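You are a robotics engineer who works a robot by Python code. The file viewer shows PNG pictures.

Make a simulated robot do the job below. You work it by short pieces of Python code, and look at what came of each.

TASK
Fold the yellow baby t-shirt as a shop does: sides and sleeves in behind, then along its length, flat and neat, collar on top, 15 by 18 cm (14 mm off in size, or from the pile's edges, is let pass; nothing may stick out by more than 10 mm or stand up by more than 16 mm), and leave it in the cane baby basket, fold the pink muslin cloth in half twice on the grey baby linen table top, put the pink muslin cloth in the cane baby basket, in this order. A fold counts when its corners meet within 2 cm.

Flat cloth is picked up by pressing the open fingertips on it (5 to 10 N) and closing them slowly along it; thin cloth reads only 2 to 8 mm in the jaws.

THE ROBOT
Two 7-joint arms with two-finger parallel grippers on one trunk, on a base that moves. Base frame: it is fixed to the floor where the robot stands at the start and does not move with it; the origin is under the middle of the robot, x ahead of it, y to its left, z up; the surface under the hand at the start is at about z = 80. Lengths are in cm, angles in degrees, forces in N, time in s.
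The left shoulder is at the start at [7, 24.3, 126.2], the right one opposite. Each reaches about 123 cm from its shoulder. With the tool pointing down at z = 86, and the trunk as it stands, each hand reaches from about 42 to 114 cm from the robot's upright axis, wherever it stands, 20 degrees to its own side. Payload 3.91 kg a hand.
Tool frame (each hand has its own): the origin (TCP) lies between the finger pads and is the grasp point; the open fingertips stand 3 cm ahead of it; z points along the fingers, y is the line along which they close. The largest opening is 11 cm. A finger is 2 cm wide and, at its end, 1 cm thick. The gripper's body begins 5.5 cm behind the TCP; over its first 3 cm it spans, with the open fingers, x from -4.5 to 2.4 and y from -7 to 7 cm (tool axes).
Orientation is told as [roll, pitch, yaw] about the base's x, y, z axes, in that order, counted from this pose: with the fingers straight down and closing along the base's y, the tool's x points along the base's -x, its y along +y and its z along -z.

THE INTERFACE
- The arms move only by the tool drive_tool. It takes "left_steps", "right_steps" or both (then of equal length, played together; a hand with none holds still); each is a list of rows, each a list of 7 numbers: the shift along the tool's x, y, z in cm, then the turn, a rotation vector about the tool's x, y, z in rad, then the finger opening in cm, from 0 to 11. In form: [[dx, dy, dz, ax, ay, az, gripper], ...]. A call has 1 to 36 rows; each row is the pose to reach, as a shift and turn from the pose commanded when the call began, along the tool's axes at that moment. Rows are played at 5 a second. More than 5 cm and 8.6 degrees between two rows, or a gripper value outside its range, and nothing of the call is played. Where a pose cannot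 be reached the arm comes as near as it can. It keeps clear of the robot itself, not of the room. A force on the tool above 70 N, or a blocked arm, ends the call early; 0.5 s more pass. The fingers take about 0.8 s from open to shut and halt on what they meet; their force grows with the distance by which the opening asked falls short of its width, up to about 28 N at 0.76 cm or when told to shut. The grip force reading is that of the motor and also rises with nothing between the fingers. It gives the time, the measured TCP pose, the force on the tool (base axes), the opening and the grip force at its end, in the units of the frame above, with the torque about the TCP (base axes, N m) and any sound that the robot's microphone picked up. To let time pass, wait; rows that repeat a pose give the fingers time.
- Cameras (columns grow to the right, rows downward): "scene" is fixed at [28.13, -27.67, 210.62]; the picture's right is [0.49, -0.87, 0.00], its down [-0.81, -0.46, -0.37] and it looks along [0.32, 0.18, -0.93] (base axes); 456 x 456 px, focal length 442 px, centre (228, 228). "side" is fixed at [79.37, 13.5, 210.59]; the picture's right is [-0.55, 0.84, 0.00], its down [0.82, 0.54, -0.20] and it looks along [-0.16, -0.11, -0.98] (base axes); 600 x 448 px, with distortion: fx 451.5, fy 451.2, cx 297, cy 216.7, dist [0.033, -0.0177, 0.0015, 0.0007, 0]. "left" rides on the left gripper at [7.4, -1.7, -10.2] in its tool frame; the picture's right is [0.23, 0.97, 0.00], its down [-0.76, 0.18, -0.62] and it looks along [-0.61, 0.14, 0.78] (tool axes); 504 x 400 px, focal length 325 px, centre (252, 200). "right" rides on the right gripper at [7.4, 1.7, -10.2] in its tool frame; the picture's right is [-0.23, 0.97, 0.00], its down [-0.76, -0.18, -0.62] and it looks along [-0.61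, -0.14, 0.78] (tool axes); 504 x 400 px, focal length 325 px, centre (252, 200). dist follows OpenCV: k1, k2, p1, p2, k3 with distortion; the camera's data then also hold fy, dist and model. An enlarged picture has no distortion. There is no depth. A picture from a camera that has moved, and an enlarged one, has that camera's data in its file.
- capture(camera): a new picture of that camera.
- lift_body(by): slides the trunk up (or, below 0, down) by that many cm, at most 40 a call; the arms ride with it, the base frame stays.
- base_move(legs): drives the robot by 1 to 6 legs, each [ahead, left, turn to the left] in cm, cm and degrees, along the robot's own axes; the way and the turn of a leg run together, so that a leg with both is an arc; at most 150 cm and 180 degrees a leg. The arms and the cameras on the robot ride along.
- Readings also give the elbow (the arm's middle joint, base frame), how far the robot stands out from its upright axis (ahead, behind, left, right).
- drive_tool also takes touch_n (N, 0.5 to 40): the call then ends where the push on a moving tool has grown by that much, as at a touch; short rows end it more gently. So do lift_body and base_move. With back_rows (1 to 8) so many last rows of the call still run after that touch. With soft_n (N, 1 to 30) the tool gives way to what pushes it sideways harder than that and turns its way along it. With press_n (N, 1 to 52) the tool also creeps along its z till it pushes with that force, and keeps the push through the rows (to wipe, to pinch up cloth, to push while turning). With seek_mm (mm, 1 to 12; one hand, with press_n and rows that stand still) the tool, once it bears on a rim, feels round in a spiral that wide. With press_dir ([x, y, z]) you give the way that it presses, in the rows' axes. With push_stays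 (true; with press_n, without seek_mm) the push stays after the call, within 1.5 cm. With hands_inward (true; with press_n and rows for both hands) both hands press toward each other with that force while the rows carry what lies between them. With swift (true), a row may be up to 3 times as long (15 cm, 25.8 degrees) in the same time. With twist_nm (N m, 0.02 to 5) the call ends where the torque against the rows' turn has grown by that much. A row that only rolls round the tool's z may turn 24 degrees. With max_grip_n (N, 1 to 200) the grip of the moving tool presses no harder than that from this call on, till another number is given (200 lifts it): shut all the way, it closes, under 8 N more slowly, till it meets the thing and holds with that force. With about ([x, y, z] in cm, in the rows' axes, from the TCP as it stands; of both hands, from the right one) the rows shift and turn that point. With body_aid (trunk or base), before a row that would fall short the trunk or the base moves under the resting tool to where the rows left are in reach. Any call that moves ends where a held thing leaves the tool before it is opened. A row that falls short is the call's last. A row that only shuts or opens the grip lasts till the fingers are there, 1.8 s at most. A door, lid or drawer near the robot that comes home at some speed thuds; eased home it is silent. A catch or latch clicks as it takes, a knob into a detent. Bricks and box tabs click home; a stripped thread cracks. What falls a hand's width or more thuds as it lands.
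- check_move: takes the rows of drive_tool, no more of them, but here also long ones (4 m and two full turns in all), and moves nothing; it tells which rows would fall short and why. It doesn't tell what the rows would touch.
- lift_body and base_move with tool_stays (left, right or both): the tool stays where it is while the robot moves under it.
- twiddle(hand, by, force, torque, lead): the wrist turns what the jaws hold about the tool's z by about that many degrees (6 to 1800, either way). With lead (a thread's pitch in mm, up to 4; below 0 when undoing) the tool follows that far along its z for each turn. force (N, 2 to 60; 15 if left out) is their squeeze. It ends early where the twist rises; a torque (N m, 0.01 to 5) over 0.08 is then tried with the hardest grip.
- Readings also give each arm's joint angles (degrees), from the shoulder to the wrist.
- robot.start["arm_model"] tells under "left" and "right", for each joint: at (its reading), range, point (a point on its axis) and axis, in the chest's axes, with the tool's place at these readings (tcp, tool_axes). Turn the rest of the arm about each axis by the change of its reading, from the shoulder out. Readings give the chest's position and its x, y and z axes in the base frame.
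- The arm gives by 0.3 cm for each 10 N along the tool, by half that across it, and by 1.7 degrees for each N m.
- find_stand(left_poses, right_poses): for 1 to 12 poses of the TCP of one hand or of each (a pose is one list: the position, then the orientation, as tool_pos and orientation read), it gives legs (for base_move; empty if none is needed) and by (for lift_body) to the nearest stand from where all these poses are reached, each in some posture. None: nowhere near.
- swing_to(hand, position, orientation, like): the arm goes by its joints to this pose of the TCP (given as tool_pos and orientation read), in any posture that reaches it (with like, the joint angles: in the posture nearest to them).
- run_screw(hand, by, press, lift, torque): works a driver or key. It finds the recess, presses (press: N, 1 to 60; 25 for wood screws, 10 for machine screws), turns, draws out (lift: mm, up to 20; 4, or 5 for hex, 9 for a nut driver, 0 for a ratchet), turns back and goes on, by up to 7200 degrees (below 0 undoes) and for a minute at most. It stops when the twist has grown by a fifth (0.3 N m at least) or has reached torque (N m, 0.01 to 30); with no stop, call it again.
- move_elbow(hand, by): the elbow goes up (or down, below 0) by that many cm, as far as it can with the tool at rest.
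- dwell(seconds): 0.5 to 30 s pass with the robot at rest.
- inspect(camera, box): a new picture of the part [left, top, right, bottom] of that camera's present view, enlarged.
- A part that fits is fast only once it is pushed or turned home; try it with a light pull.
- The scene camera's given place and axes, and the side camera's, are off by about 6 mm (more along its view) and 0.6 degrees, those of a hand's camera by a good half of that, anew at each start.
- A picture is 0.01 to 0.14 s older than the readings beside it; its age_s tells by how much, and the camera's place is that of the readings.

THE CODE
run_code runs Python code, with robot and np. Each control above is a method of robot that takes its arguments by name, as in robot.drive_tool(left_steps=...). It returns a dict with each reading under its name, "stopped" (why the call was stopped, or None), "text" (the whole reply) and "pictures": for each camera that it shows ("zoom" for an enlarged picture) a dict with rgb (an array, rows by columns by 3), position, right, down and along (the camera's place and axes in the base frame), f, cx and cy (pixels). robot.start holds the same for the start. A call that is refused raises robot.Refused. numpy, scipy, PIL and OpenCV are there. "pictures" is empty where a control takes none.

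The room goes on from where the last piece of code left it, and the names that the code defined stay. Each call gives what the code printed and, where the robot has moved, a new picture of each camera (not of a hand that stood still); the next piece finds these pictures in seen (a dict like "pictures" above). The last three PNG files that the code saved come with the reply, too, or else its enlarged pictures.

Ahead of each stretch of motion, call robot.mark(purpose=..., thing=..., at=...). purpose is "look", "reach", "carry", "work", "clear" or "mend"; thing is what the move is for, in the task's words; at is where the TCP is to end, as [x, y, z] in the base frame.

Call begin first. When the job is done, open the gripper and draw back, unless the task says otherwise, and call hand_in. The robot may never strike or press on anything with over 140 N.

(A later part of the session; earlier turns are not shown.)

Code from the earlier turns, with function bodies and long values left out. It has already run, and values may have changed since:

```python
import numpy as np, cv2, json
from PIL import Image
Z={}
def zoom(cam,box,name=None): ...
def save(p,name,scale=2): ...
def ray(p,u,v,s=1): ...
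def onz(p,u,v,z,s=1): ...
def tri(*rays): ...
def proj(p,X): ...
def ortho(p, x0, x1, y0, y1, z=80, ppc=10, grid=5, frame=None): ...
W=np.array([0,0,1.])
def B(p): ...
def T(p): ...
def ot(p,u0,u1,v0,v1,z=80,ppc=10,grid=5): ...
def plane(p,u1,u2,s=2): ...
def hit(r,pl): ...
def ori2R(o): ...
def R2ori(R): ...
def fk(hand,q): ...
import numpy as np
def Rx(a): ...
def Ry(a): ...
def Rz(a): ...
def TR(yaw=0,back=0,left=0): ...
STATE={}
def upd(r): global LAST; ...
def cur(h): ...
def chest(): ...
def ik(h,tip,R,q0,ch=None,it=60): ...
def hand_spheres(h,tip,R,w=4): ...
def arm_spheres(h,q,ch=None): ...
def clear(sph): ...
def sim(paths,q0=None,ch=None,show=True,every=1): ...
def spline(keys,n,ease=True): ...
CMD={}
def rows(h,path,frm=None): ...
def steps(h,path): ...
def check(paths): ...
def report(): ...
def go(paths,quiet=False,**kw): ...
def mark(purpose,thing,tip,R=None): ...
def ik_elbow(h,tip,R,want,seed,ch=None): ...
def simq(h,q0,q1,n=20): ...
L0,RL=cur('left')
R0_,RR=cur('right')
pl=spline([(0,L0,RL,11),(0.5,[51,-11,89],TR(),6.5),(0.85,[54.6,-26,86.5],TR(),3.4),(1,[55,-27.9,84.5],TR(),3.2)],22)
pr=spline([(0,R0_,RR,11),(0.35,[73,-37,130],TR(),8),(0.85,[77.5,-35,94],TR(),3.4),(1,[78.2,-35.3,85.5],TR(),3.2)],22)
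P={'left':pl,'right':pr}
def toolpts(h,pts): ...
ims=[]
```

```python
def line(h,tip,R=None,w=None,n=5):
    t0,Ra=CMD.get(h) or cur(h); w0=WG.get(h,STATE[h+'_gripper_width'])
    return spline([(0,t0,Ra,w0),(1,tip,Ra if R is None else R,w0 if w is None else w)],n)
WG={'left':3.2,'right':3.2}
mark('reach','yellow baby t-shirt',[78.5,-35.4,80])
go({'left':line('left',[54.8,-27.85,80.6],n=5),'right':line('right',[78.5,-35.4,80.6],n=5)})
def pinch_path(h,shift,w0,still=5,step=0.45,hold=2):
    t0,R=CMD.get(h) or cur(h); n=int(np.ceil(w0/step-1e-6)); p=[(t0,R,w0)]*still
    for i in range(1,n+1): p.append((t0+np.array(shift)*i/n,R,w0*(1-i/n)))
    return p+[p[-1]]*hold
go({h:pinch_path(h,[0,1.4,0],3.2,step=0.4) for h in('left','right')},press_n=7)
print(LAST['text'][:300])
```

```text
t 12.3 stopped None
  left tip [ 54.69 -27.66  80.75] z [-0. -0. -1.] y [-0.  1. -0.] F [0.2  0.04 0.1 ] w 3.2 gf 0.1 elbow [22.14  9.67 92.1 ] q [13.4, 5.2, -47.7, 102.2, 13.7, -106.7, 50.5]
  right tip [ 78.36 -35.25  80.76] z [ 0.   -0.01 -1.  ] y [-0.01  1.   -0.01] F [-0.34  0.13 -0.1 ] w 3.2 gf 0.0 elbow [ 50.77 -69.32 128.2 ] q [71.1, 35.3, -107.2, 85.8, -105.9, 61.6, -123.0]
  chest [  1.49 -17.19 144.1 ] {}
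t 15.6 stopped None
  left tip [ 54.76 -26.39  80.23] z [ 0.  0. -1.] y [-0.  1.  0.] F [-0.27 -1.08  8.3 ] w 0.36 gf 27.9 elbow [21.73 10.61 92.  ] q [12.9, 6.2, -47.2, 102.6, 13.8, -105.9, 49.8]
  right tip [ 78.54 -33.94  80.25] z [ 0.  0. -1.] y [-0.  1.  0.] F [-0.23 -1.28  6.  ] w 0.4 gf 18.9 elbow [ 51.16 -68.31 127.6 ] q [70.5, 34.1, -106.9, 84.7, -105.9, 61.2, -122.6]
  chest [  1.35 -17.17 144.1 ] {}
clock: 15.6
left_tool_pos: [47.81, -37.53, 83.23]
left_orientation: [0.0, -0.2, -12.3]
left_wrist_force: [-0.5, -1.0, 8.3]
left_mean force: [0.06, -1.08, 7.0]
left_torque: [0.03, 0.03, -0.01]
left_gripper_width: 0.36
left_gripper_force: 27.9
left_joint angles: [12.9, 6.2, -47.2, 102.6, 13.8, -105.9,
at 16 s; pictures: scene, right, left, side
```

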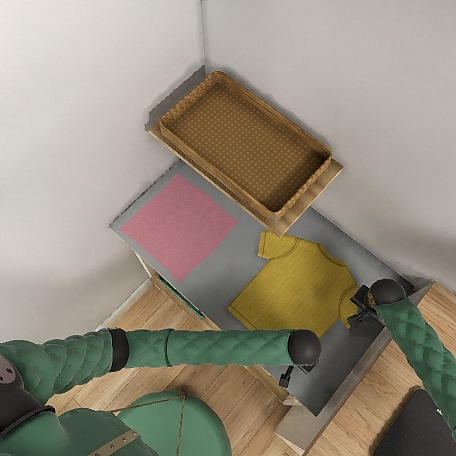

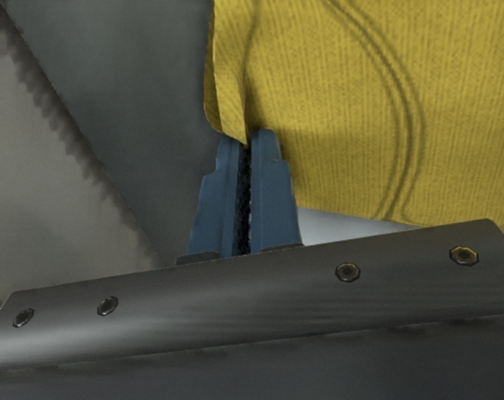

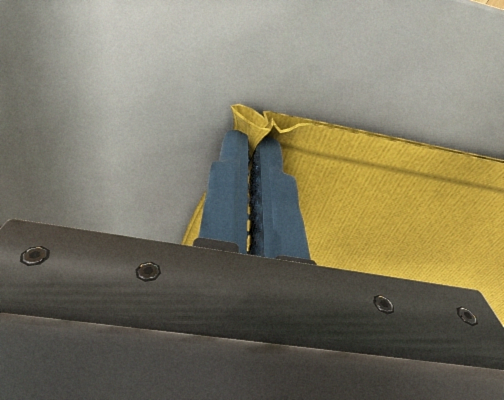

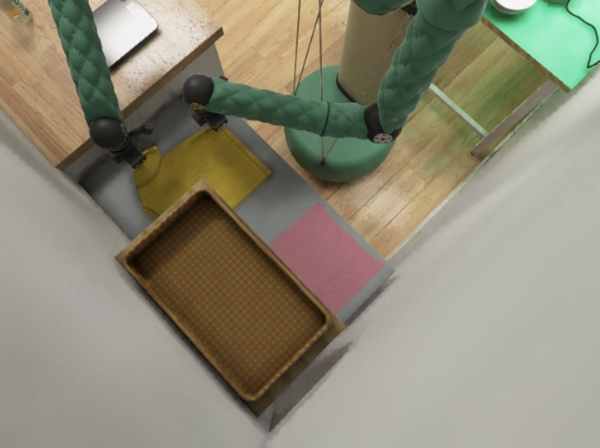

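```python
z=zoom('left',[170,70,350,200]); save(z,'a.png')
z=zoom('right',[160,30,360,200]); save(z,'b.png')
z=zoom('scene',[215,215,385,385]); Image.fromarray(ot(z,46,94,-46,10,ppc=20,z=80.2)).save('c.png')
```

```text
at 20 s; pictures: a.png, b.png, c.png
```

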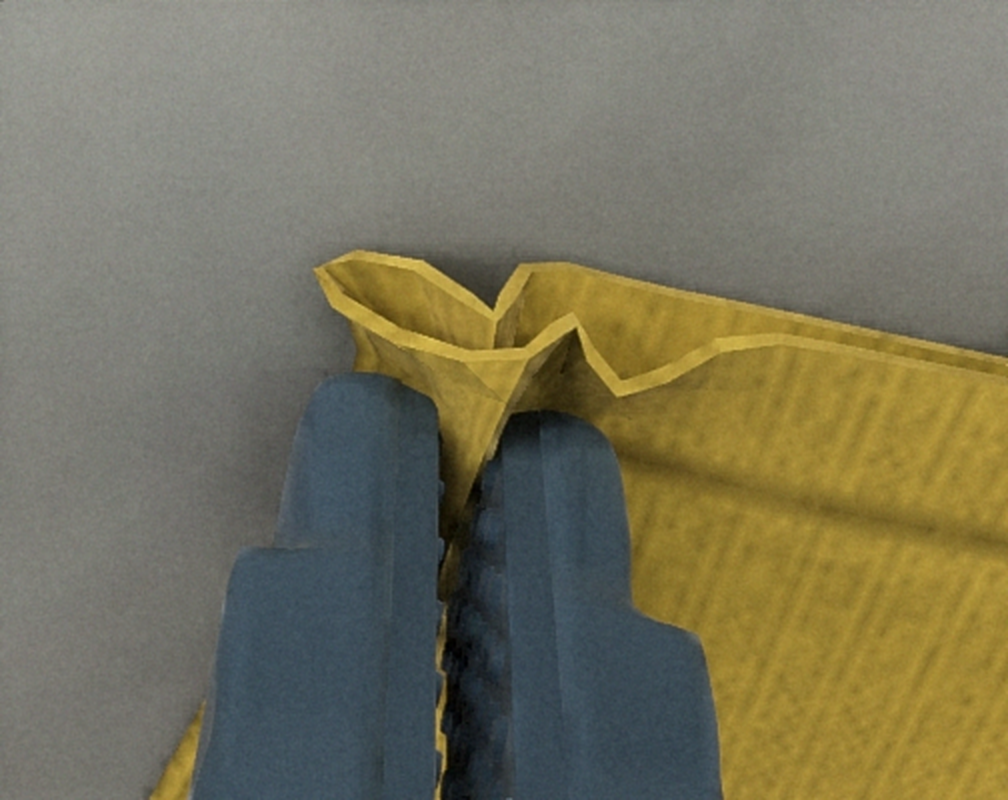

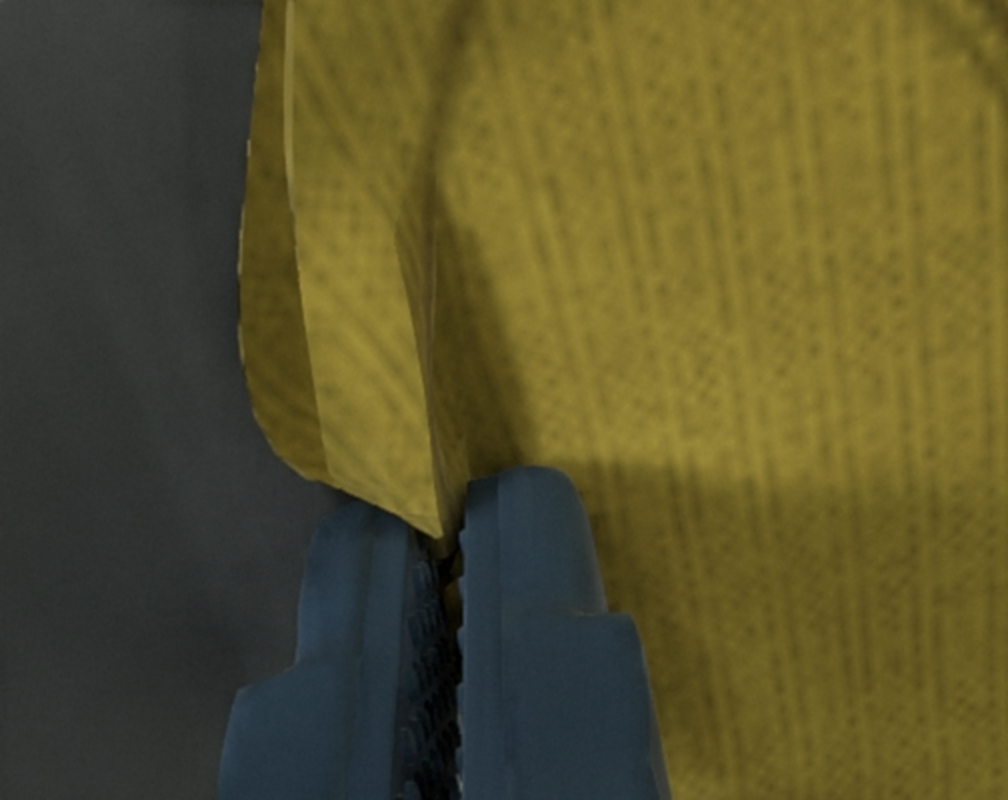

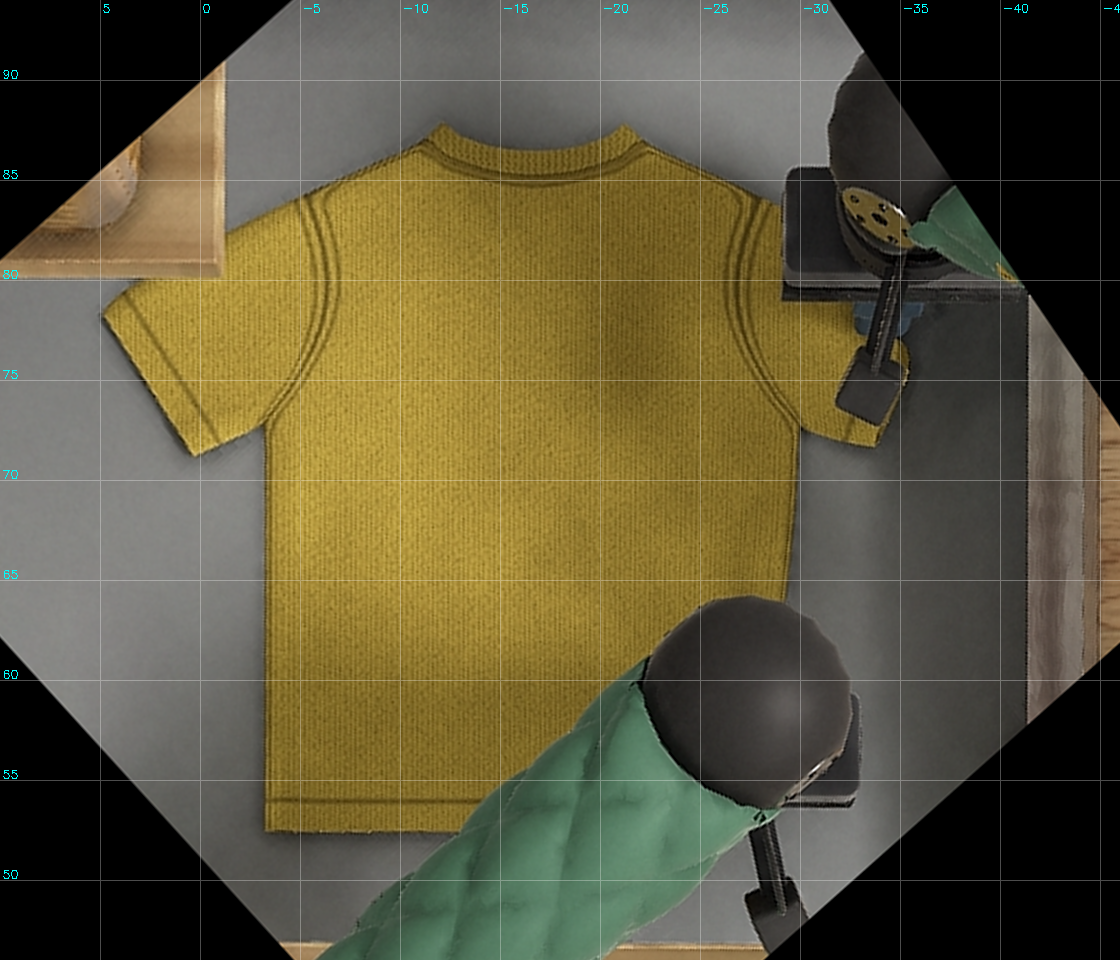

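```python
def foldpath(p0,p1,peak,R0f,n,w=0,k=1.45):
    """arc from p0 to p1; peak = height over the chord; R0f(s) gives the rotation"""
    p0=np.array(p0,float); p1=np.array(p1,float); out=[]
    s=np.arange(1,n+1)/n; s=0.5*s+0.25*(1-np.cos(np.pi*s))
    for t in s:
        a=np.pi*t; c,sn=np.cos(a),np.sin(a); r=1/(abs(c)**k+abs(sn)**k)**(1/k)
        f=(1-r*c)/2
        out.append((p0+(p1-p0)*f+W*peak*r*sn,R0f(t),w))
    return out
WG={'left':0,'right':0}
pl=foldpath(cur('left')[0],[54.76,-22.2,81.3],2.1,lambda t:TR(0,0,35*t),16)
pr=foldpath(cur('right')[0],[78.5,-14.7,81.1],8.6,lambda t:TR(0,0,15*t*t),16)
P={'left':pl,'right':pr}
sim(P); check(P)
mark('work','yellow baby t-shirt',pr[-1][0],pr[-1][1])
go(P)
```

```text
{'left hand table': (5.4, 15), 'right arm shelf': (3.2, 15), 'right hand shelf': (1.5, 13), 'right hand rimR': (5.2, 13), 'right hand cab': (3.4, 0)}
 elbows {'left': array([12.8 , 16.44, 91.01]), 'right': array([ 58.26, -48.16, 126.08])} 
 q {'left': array([  2.,  12., -30., 108.,  41., -84.,  35.]), 'right': array([  72.,   11., -110.,   72., -107.,   76., -111.])}
{'left': (np.float64(0.7), np.float64(2.8)), 'right': (np.float64(2.5), np.float64(1.6))} every row is in reach
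t 27.3 stopped None
  left tip [ 54.74 -22.    81.05] z [-0.   -0.58 -0.82] y [-0.    0.82 -0.58] F [0.11 0.43 1.  ] w 0.32 gf 28.1 elbow [12.1  16.69 91.  ] q [1.9, 11.8, -29.9, 108.5, 40.4, -83.9, 34.7]
  right tip [ 78.34 -14.49  80.74] z [-0.   -0.27 -0.96] y [-0.    0.96 -0.27] F [0.1  0.02 2.  ] w 0.4 gf 19.7 elbow [ 57.92 -48.29 126.1 ] q [71.7, 11.5, -110.1, 73.5, -108.1, 77.2, -109.5]
  chest [  1.42 -16.79 144.11] {}
at 27 s; pictures: scene, right, left, side
```

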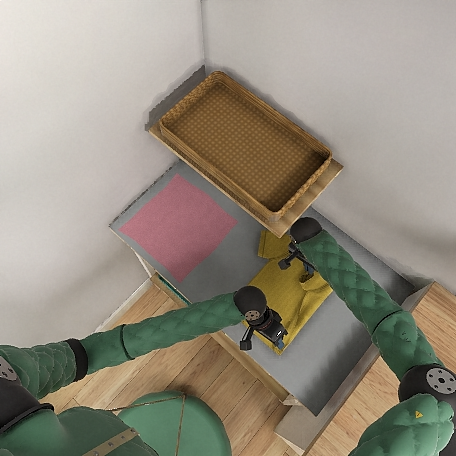

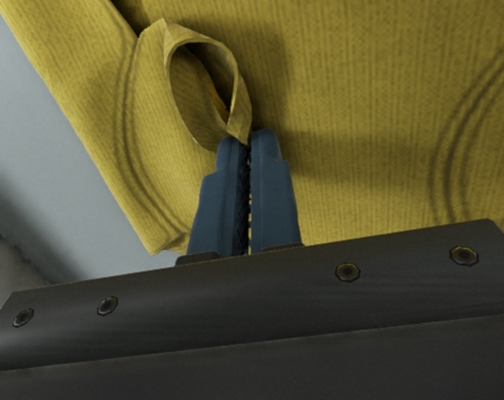

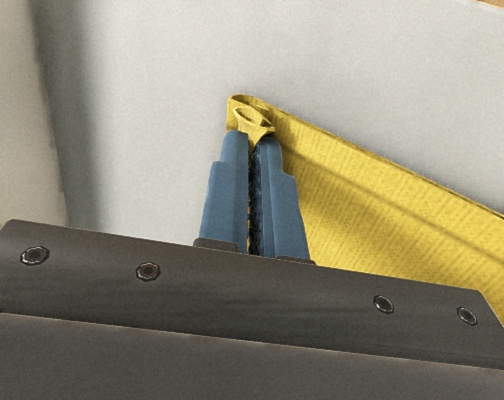

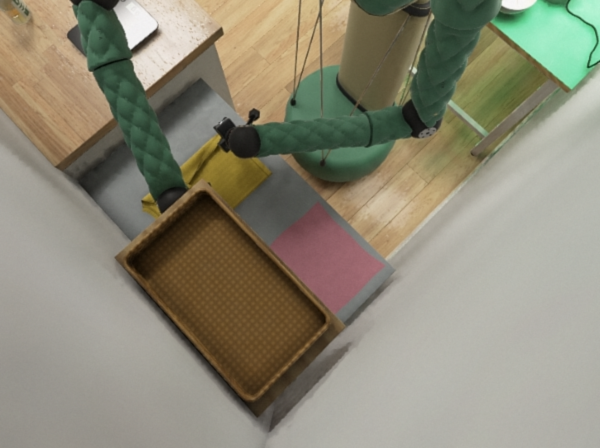

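```python
z=zoom('left',[170,60,350,200]); save(z,'a.png')
z=zoom('side',[130,110,270,230]); save(z,'b.png')
z=zoom('scene',[220,215,360,365]); Image.fromarray(ot(z,46,94,-36,10,ppc=22,z=80.4,grid=2)).save('c.png')
```

```text
at 27 s; pictures: a.png, b.png, c.png
```

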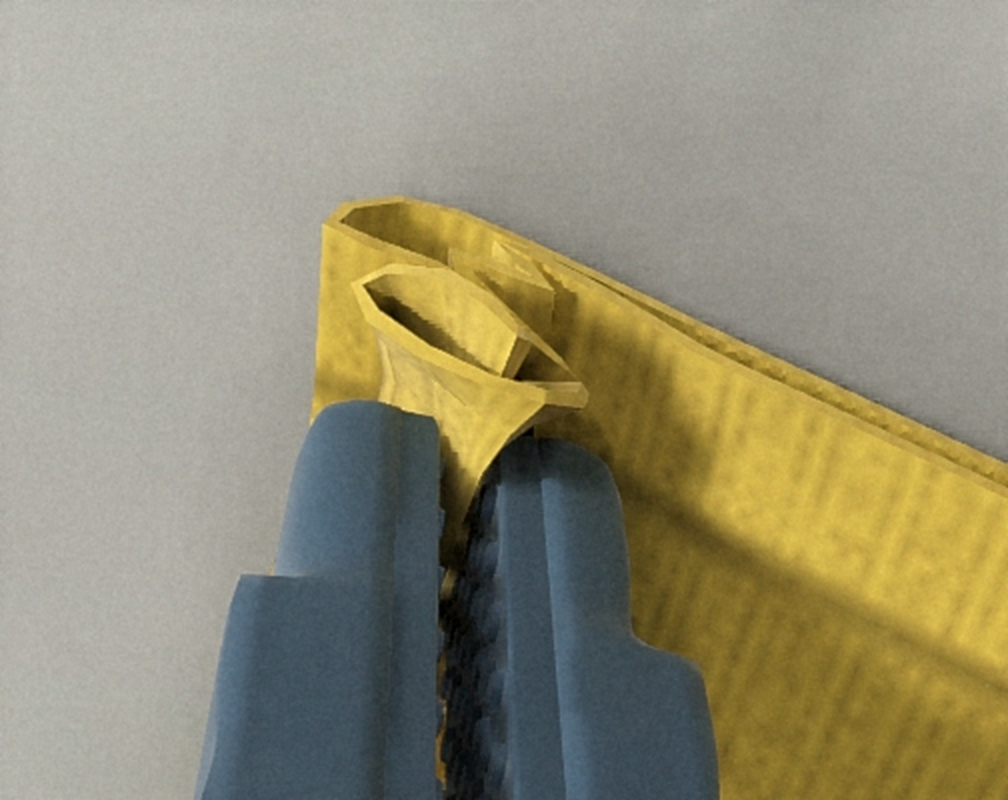

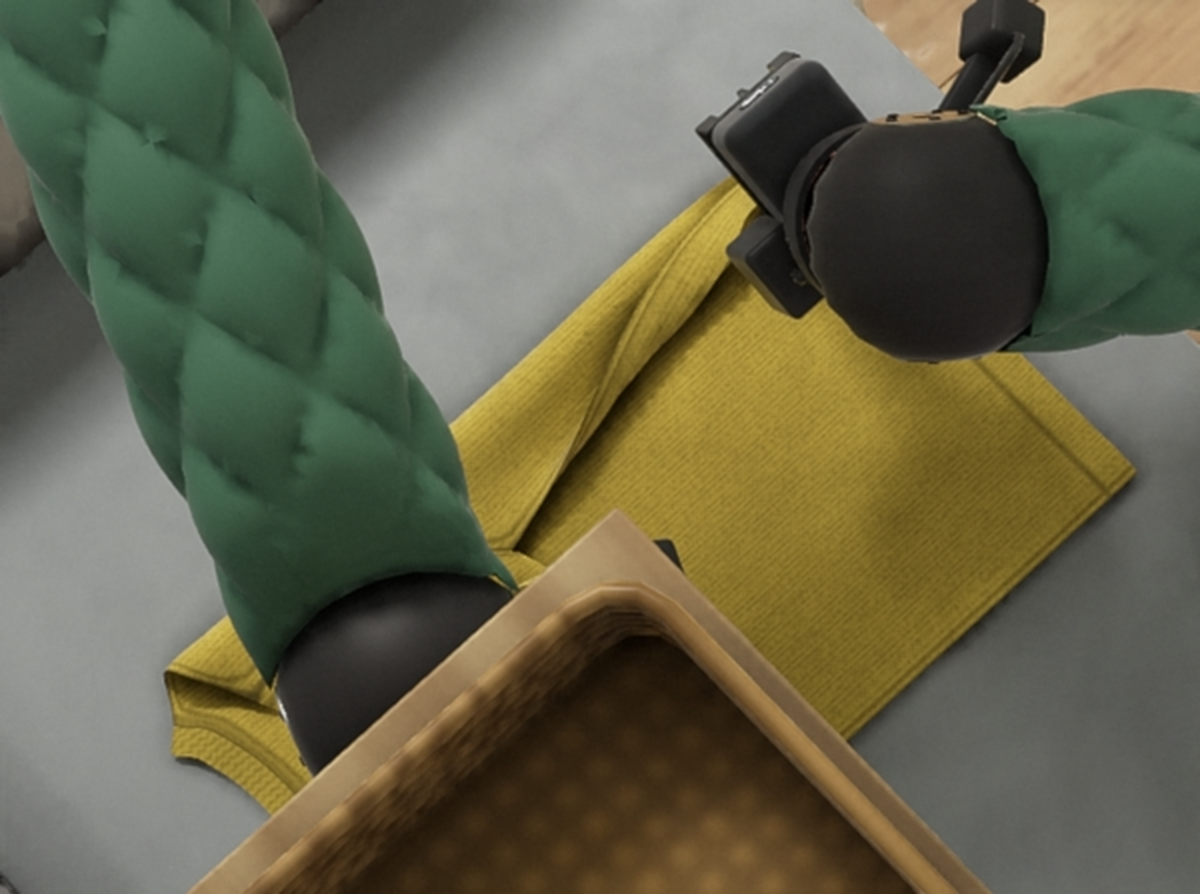

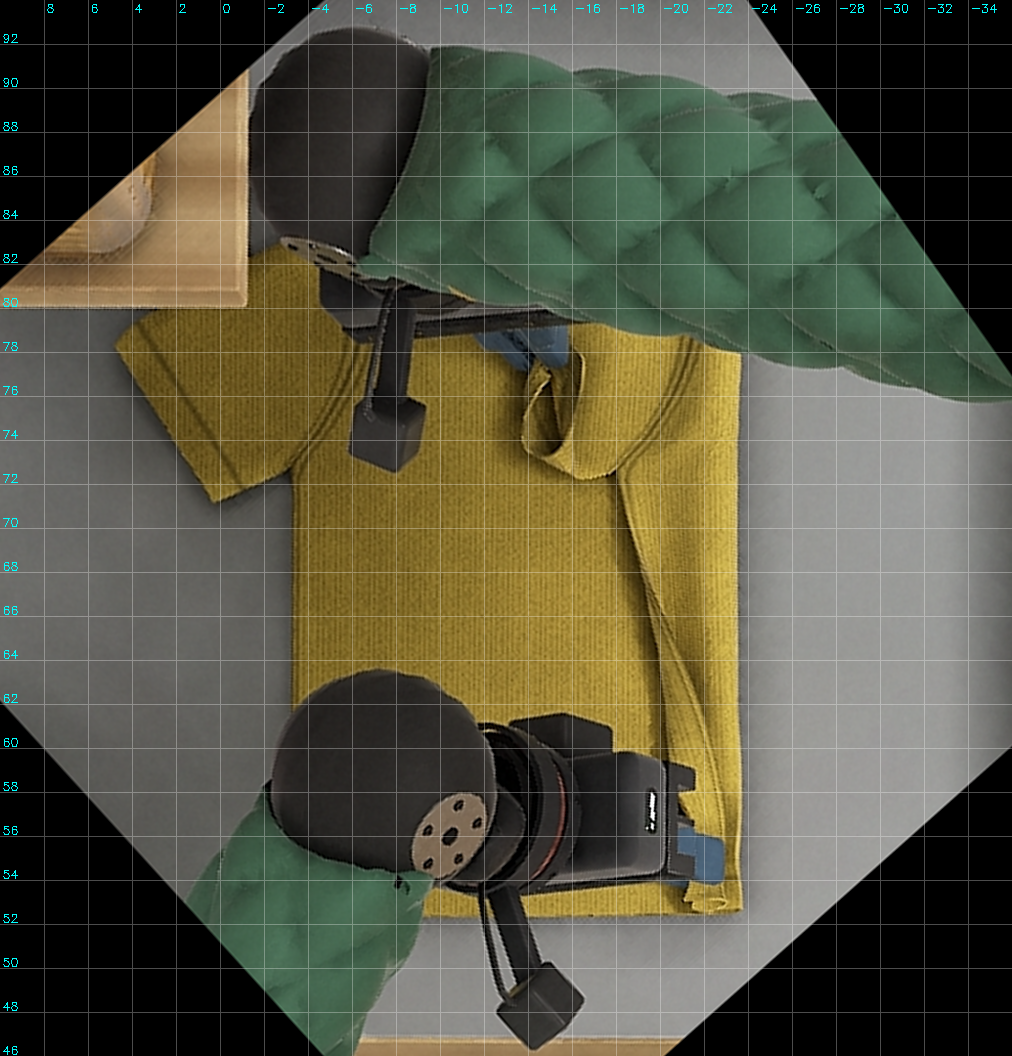

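```python
tl,Rl=CMD.get('left') or cur('left'); tr,Rr=CMD.get('right') or cur('right')
pl=spline([(0,tl,Rl,0.3),(0.5,tl+[0,1.8,0.8],TR(0,0,33),3.0),(1,tl+[0,4.5,3.2],TR(0,0,22),3.2)],9,ease=False)
pr=spline([(0,tr,Rr,0.4),(0.5,tr+[0,1.6,0.3],TR(0,0,7),3.0),(1,tr+[0,3.0,3.0],TR(0,0,-5),3.2)],9,ease=False)
P={'left':pl,'right':pr}
sim(P); check(P)
mark('clear','yellow baby t-shirt',pr[-1][0],pr[-1][1])
go(P); WG={'left':3.2,'right':3.2}
z=zoom('side',[130,110,270,230]); save(z,'b.png')
z=zoom('scene',[220,215,360,365]); Image.fromarray(ot(z,46,94,-36,10,ppc=22,z=80.4,grid=2)).save('c.png')
```

```text
{'left hand table': (5.5, 0), 'right arm shelf': (3.3, 0), 'right hand shelf': (2.0, 1), 'right hand rimR': (5.7, 0)}
 elbows {'left': array([15.79, 19.09, 91.77]), 'right': array([ 56.65, -54.34, 125.25])} 
 q {'left': array([  6.,  14., -33., 113.,  33., -95.,  41.]), 'right': array([  70.,   18., -102.,   79., -104.,   64., -115.])}
{'left': (np.float64(0.9), np.float64(3.3)), 'right': (np.float64(0.8), np.float64(3.0))} every row is in reach
t 30.3 stopped None
  left tip [ 54.76 -17.69  84.23] z [-0.   -0.38 -0.93] y [-0.    0.93 -0.38] F [ 0.01  0.41 -0.4 ] w 3.13 gf 0.3 elbow [15.01 19.27 91.9 ] q [5.2, 14.7, -32.5, 113.7, 33.5, -94.9, 41.3]
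  right tip [ 78.37 -11.62  83.63] z [-0.    0.08 -1.  ] y [-0.    1.    0.08] F [-0.1  -0.02 -0.2 ] w 3.2 gf 0.1 elbow [ 56.33 -54.58 125.4 ] q [69.9, 18.5, -102.6, 80.2, -105.1, 64.2, -113.4]
  chest [  1.47 -16.83 144.1 ] {}
at 30 s; pictures: scene, right, left, side, b.png, c.png
```

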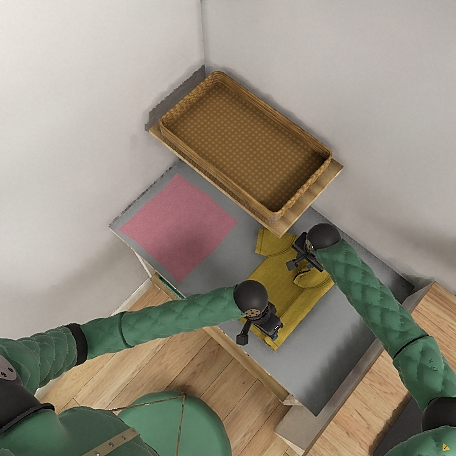

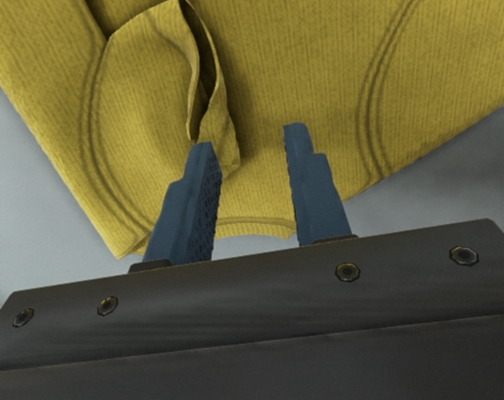

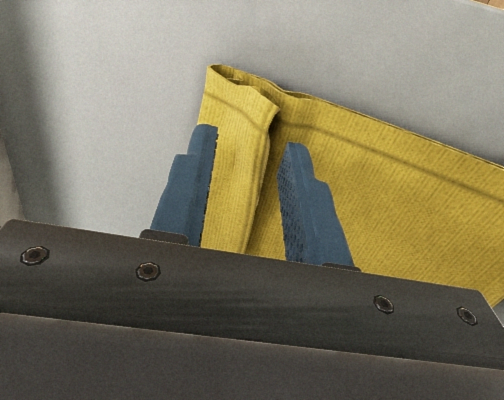

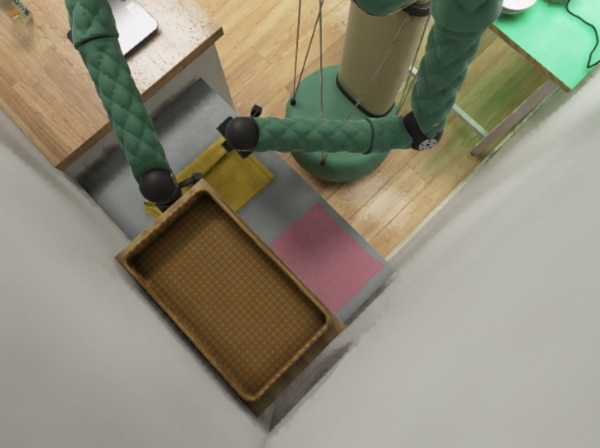

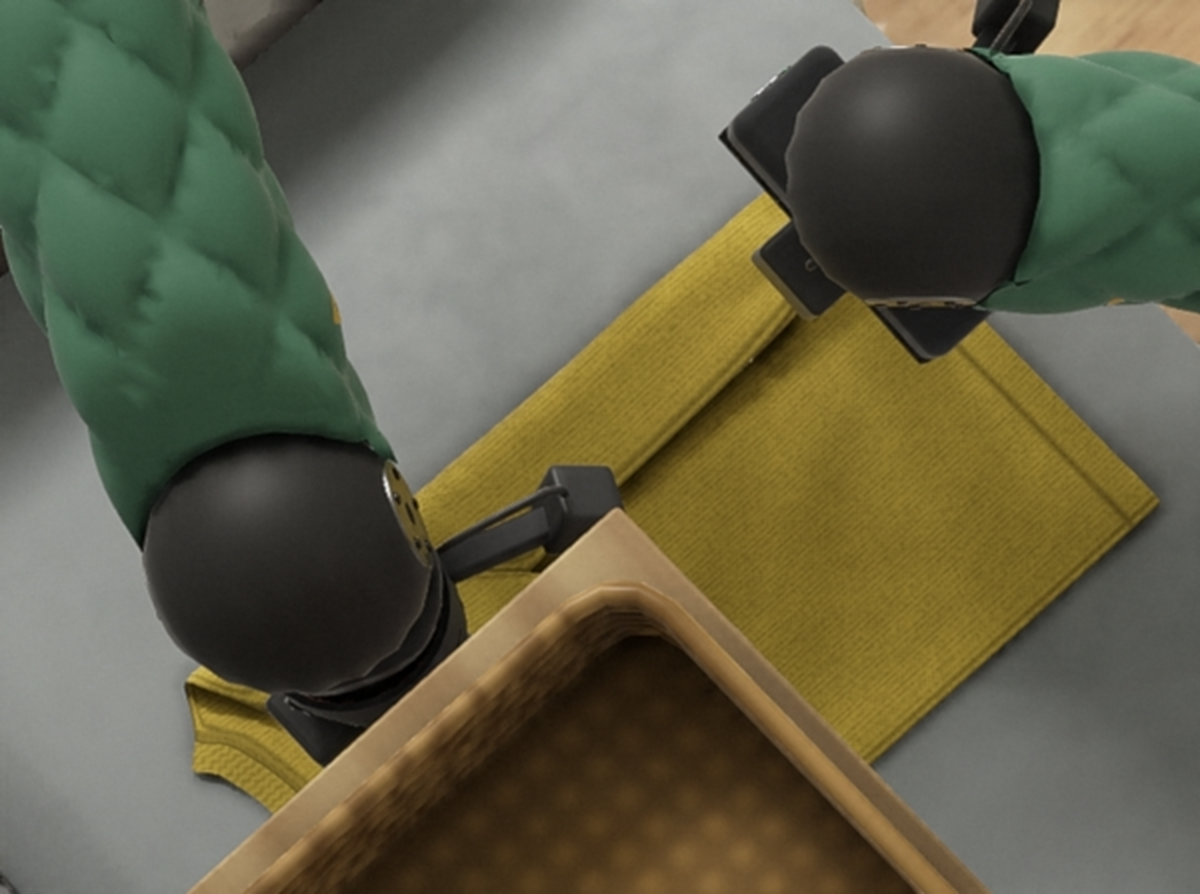

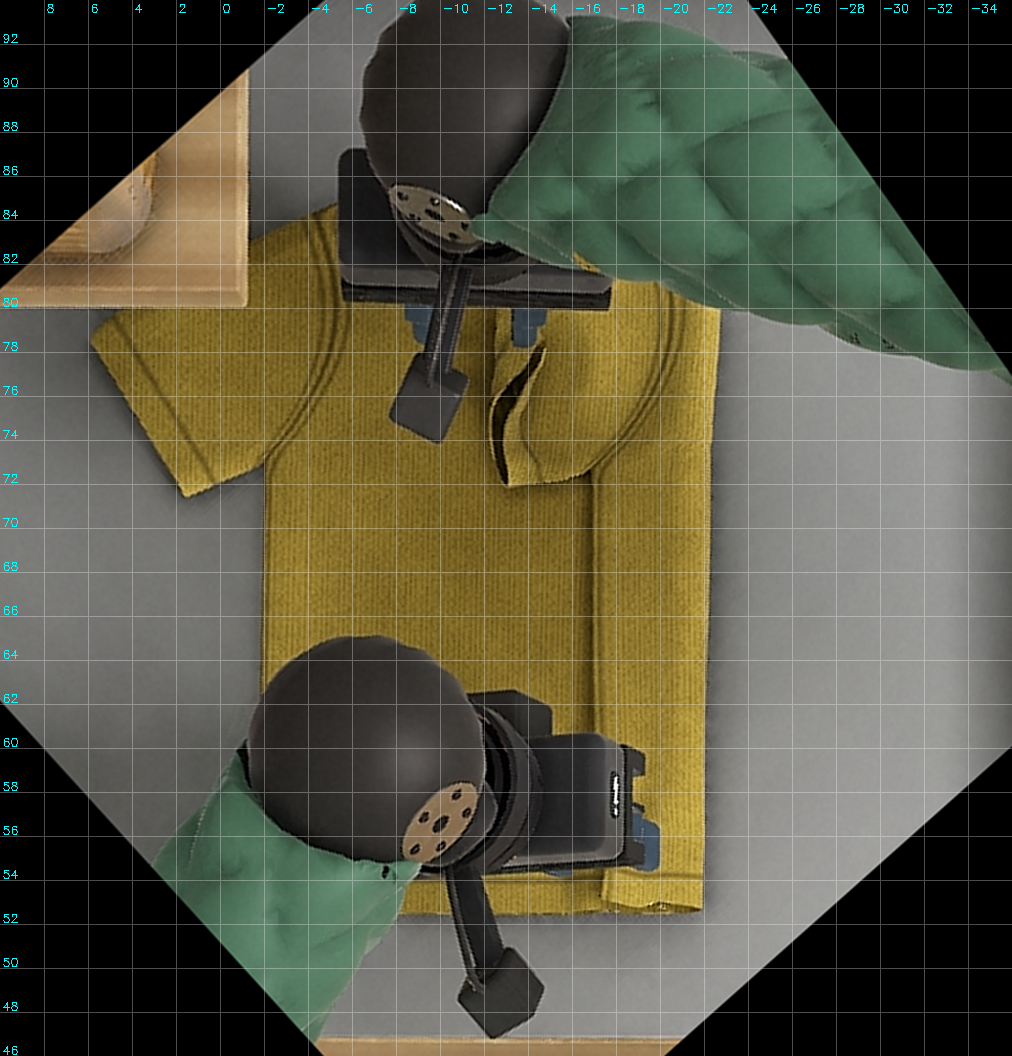

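```python
z=zoom('left',[170,40,350,180]); save(z,'a.png')
z=zoom('right',[80,0,380,270]); save(z,'b.png'); Z['r1']=z
z=zoom('scene',[280,245,340,305]); save(z,'c.png'); Z['s1']=z
```

```text
at 30 s; pictures: a.png, b.png, c.png
```

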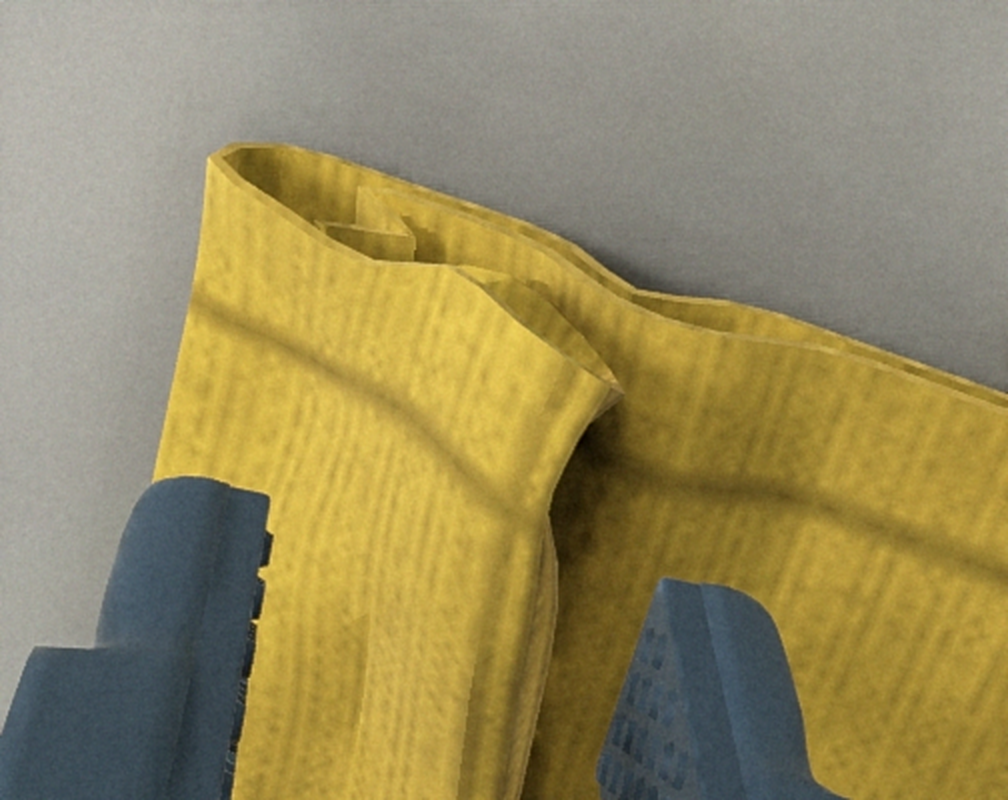

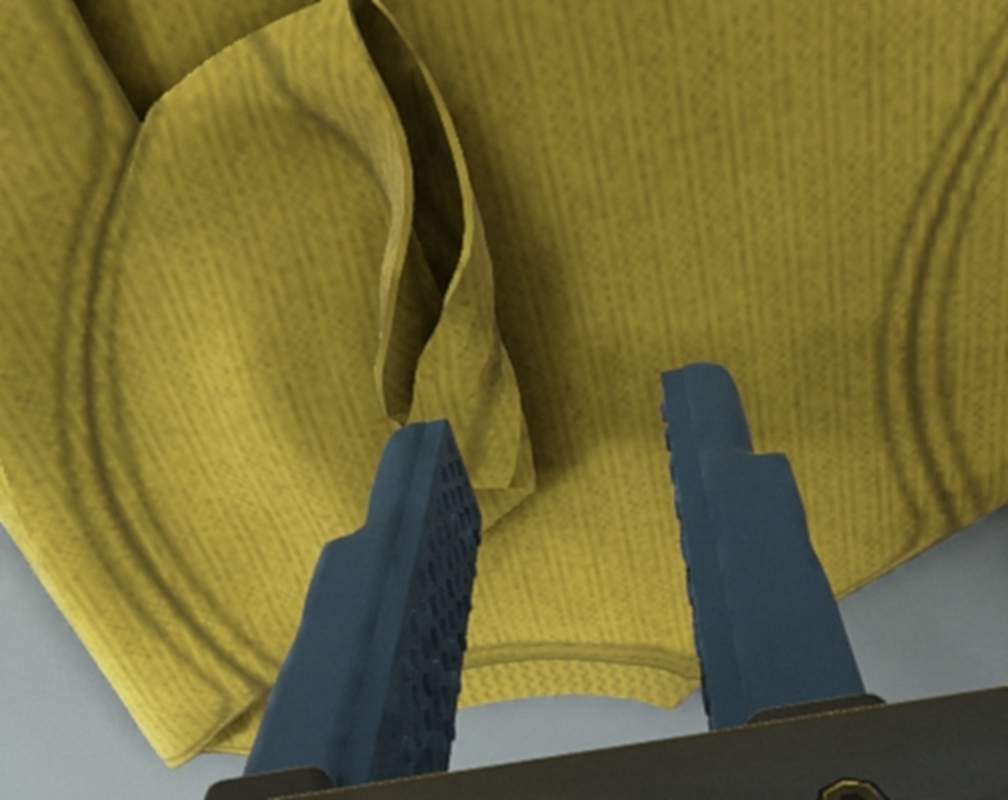

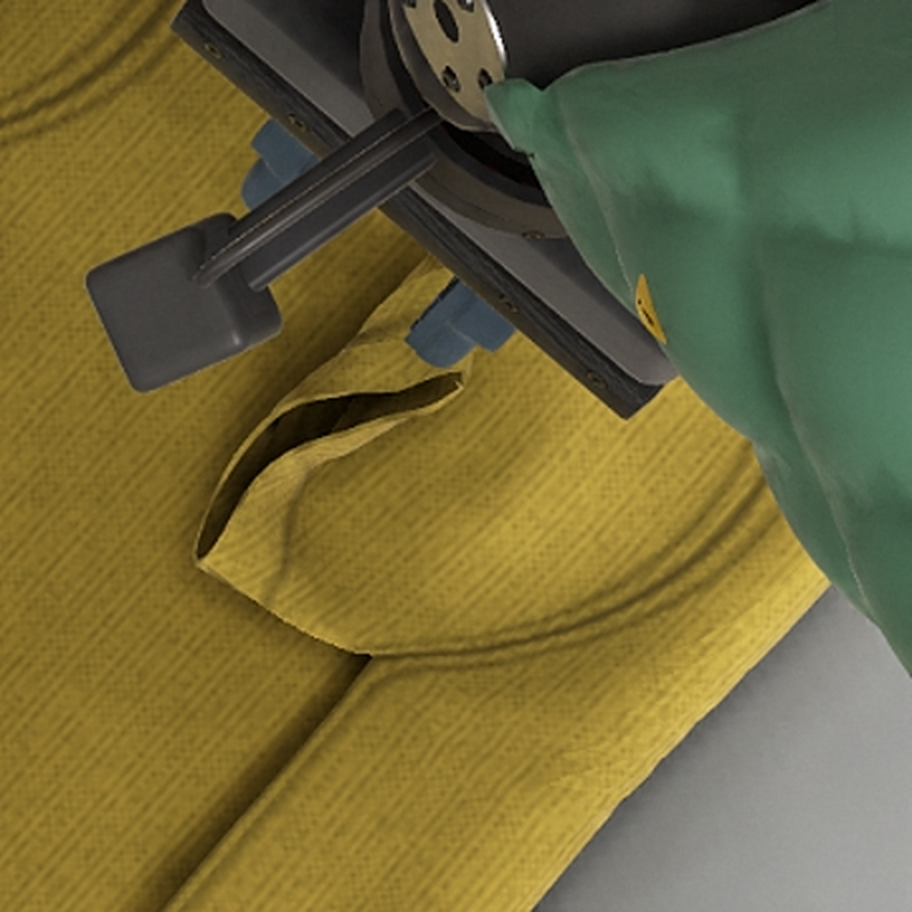

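```python
for k,(p,q) in {'ear tip':((400,425),(462,377)),'cuff low':((352,-8),(200,560)),'pit':((143,121),(372,655)),'mid front':((468,215),(275,412)),'crease':((533,489),(425,258))}.items():
    X,e=tri(ray(Z['r1'],*p,2),ray(Z['s1'],*q,2)); print(k,T(X),e)
Image.fromarray(ot(seen['right'],70,90,-26,0,ppc=40,z=80.5,grid=2)).save('a.png')
```

```text
ear tip [ 78.2  -14.64  81.38] [0.14, 0.14]
cuff low [ 72.02 -13.13  80.29] [0.08, 0.08]
pit [ 72.84 -16.86  80.21] [0.09, 0.09]
mid front [ 75.16 -12.38  81.19] [0.09, 0.09]
crease [ 78.94 -12.6   83.38] [0.19, 0.19]
at 30 s; pictures: a.png
```

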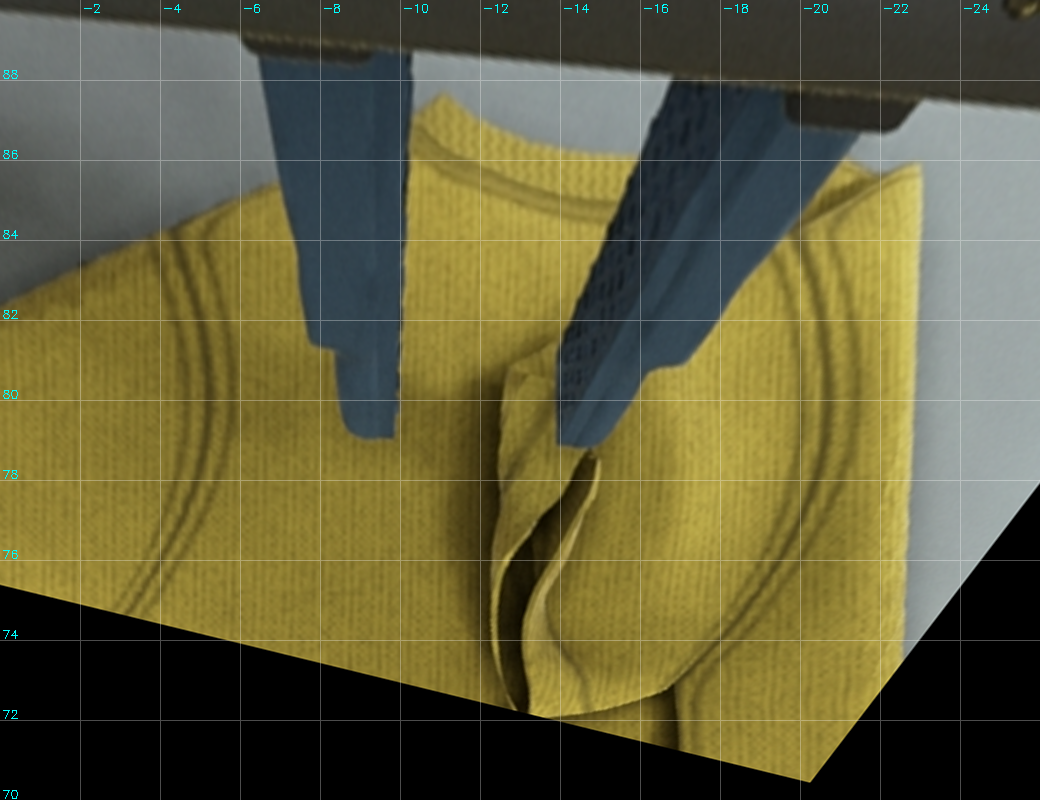

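```python
def go(paths,quiet=False,**kw):
    r=upd(robot.drive_tool(**{h+'_steps':rows(h,p) for h,p in paths.items()},**kw))
    for h,p in paths.items():
        tip,R=cur(h); WG[h]=p[-1][2]
        if 'press_n' in kw and not r['stopped']:
            CMD[h]=(tip-np.array([0.015,0.015,0.03])*T(STATE[h+'_wrist_force']),p[-1][1])
        elif not r['stopped'] and np.linalg.norm(tip-p[-1][0])<0.3: CMD[h]=(np.array(p[-1][0],float),p[-1][1])
        elif not r['stopped'] and np.linalg.norm(tip-p[-1][0])<0.8: CMD[h]=(0.7*tip+0.3*np.array(p[-1][0],float),p[-1][1])
        else: CMD[h]=(tip,R)
    if not quiet: report()
    return r
def now(h): return CMD.get(h) or cur(h)
CMD={h:cur(h) for h in('left','right')}
tr,Rr=now('right'); Rs=TR(0,0,-8)
pr=spline([(0,tr,Rr,3.2),(0.2,[75.8,-13.0,83.0],Rs,3.2),(0.38,[74.9,-13.1,81.15],Rs,3.2),(0.62,[76.8,-10.9,81.1],Rs,3.2),(0.85,[78.0,-7.9,81.1],Rs,3.2),(1,[78.0,-7.0,83.2],TR(0,0,-14),3.2)],20,ease=False)
P={'right':pr}
sim(P); check(P)
mark('mend','yellow baby t-shirt',pr[-1][0],pr[-1][1])
go(P)
z=zoom('scene',[220,215,360,365]); Image.fromarray(ot(z,46,94,-36,10,ppc=22,z=80.4,grid=2)).save('c.png')
Image.fromarray(ot(robot.capture(camera='right')['pictures']['right'],70,90,-26,0,ppc=40,z=80.5,grid=2)).save('a.png')
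```

```text
{'right arm shelf': (4.8, 17), 'right hand shelf': (2.6, 17), 'arms': (4.3, 5)}
 elbows {'left': array([15.35, 19.37, 91.76]), 'right': array([ 55.9, -53.4, 122.7])} 
 q {'left': array([  5.,  15., -32., 114.,  34., -95.,  41.]), 'right': array([  67.,   17.,  -99.,   78., -103.,   57., -117.])}
{'right': (np.float64(1.0), np.float64(2.8))} every row is in reach
t 34.7 stopped None
  left tip [ 54.71 -17.66  84.2 ] z [-0.   -0.38 -0.93] y [-0.    0.93 -0.38] F [ 0.35  0.28 -0.4 ] w 3.13 gf 0.1 elbow [15.01 19.27 91.9 ] q [5.2, 14.8, -32.5, 113.7, 33.5, -94.8, 41.3]
  right tip [78.01 -7.03 83.24] z [-0.    0.24 -0.97] y [-0.    0.97  0.24] F [-0.39 -0.09 -0.2 ] w 3.2 gf 0.1 elbow [ 55.58 -53.92 123.  ] q [66.9, 17.8, -99.2, 79.2, -103.7, 57.7, -115.8]
  chest [  1.45 -16.83 144.1 ] {}
at 35 s; pictures: scene, right, side, c.png, a.png
```

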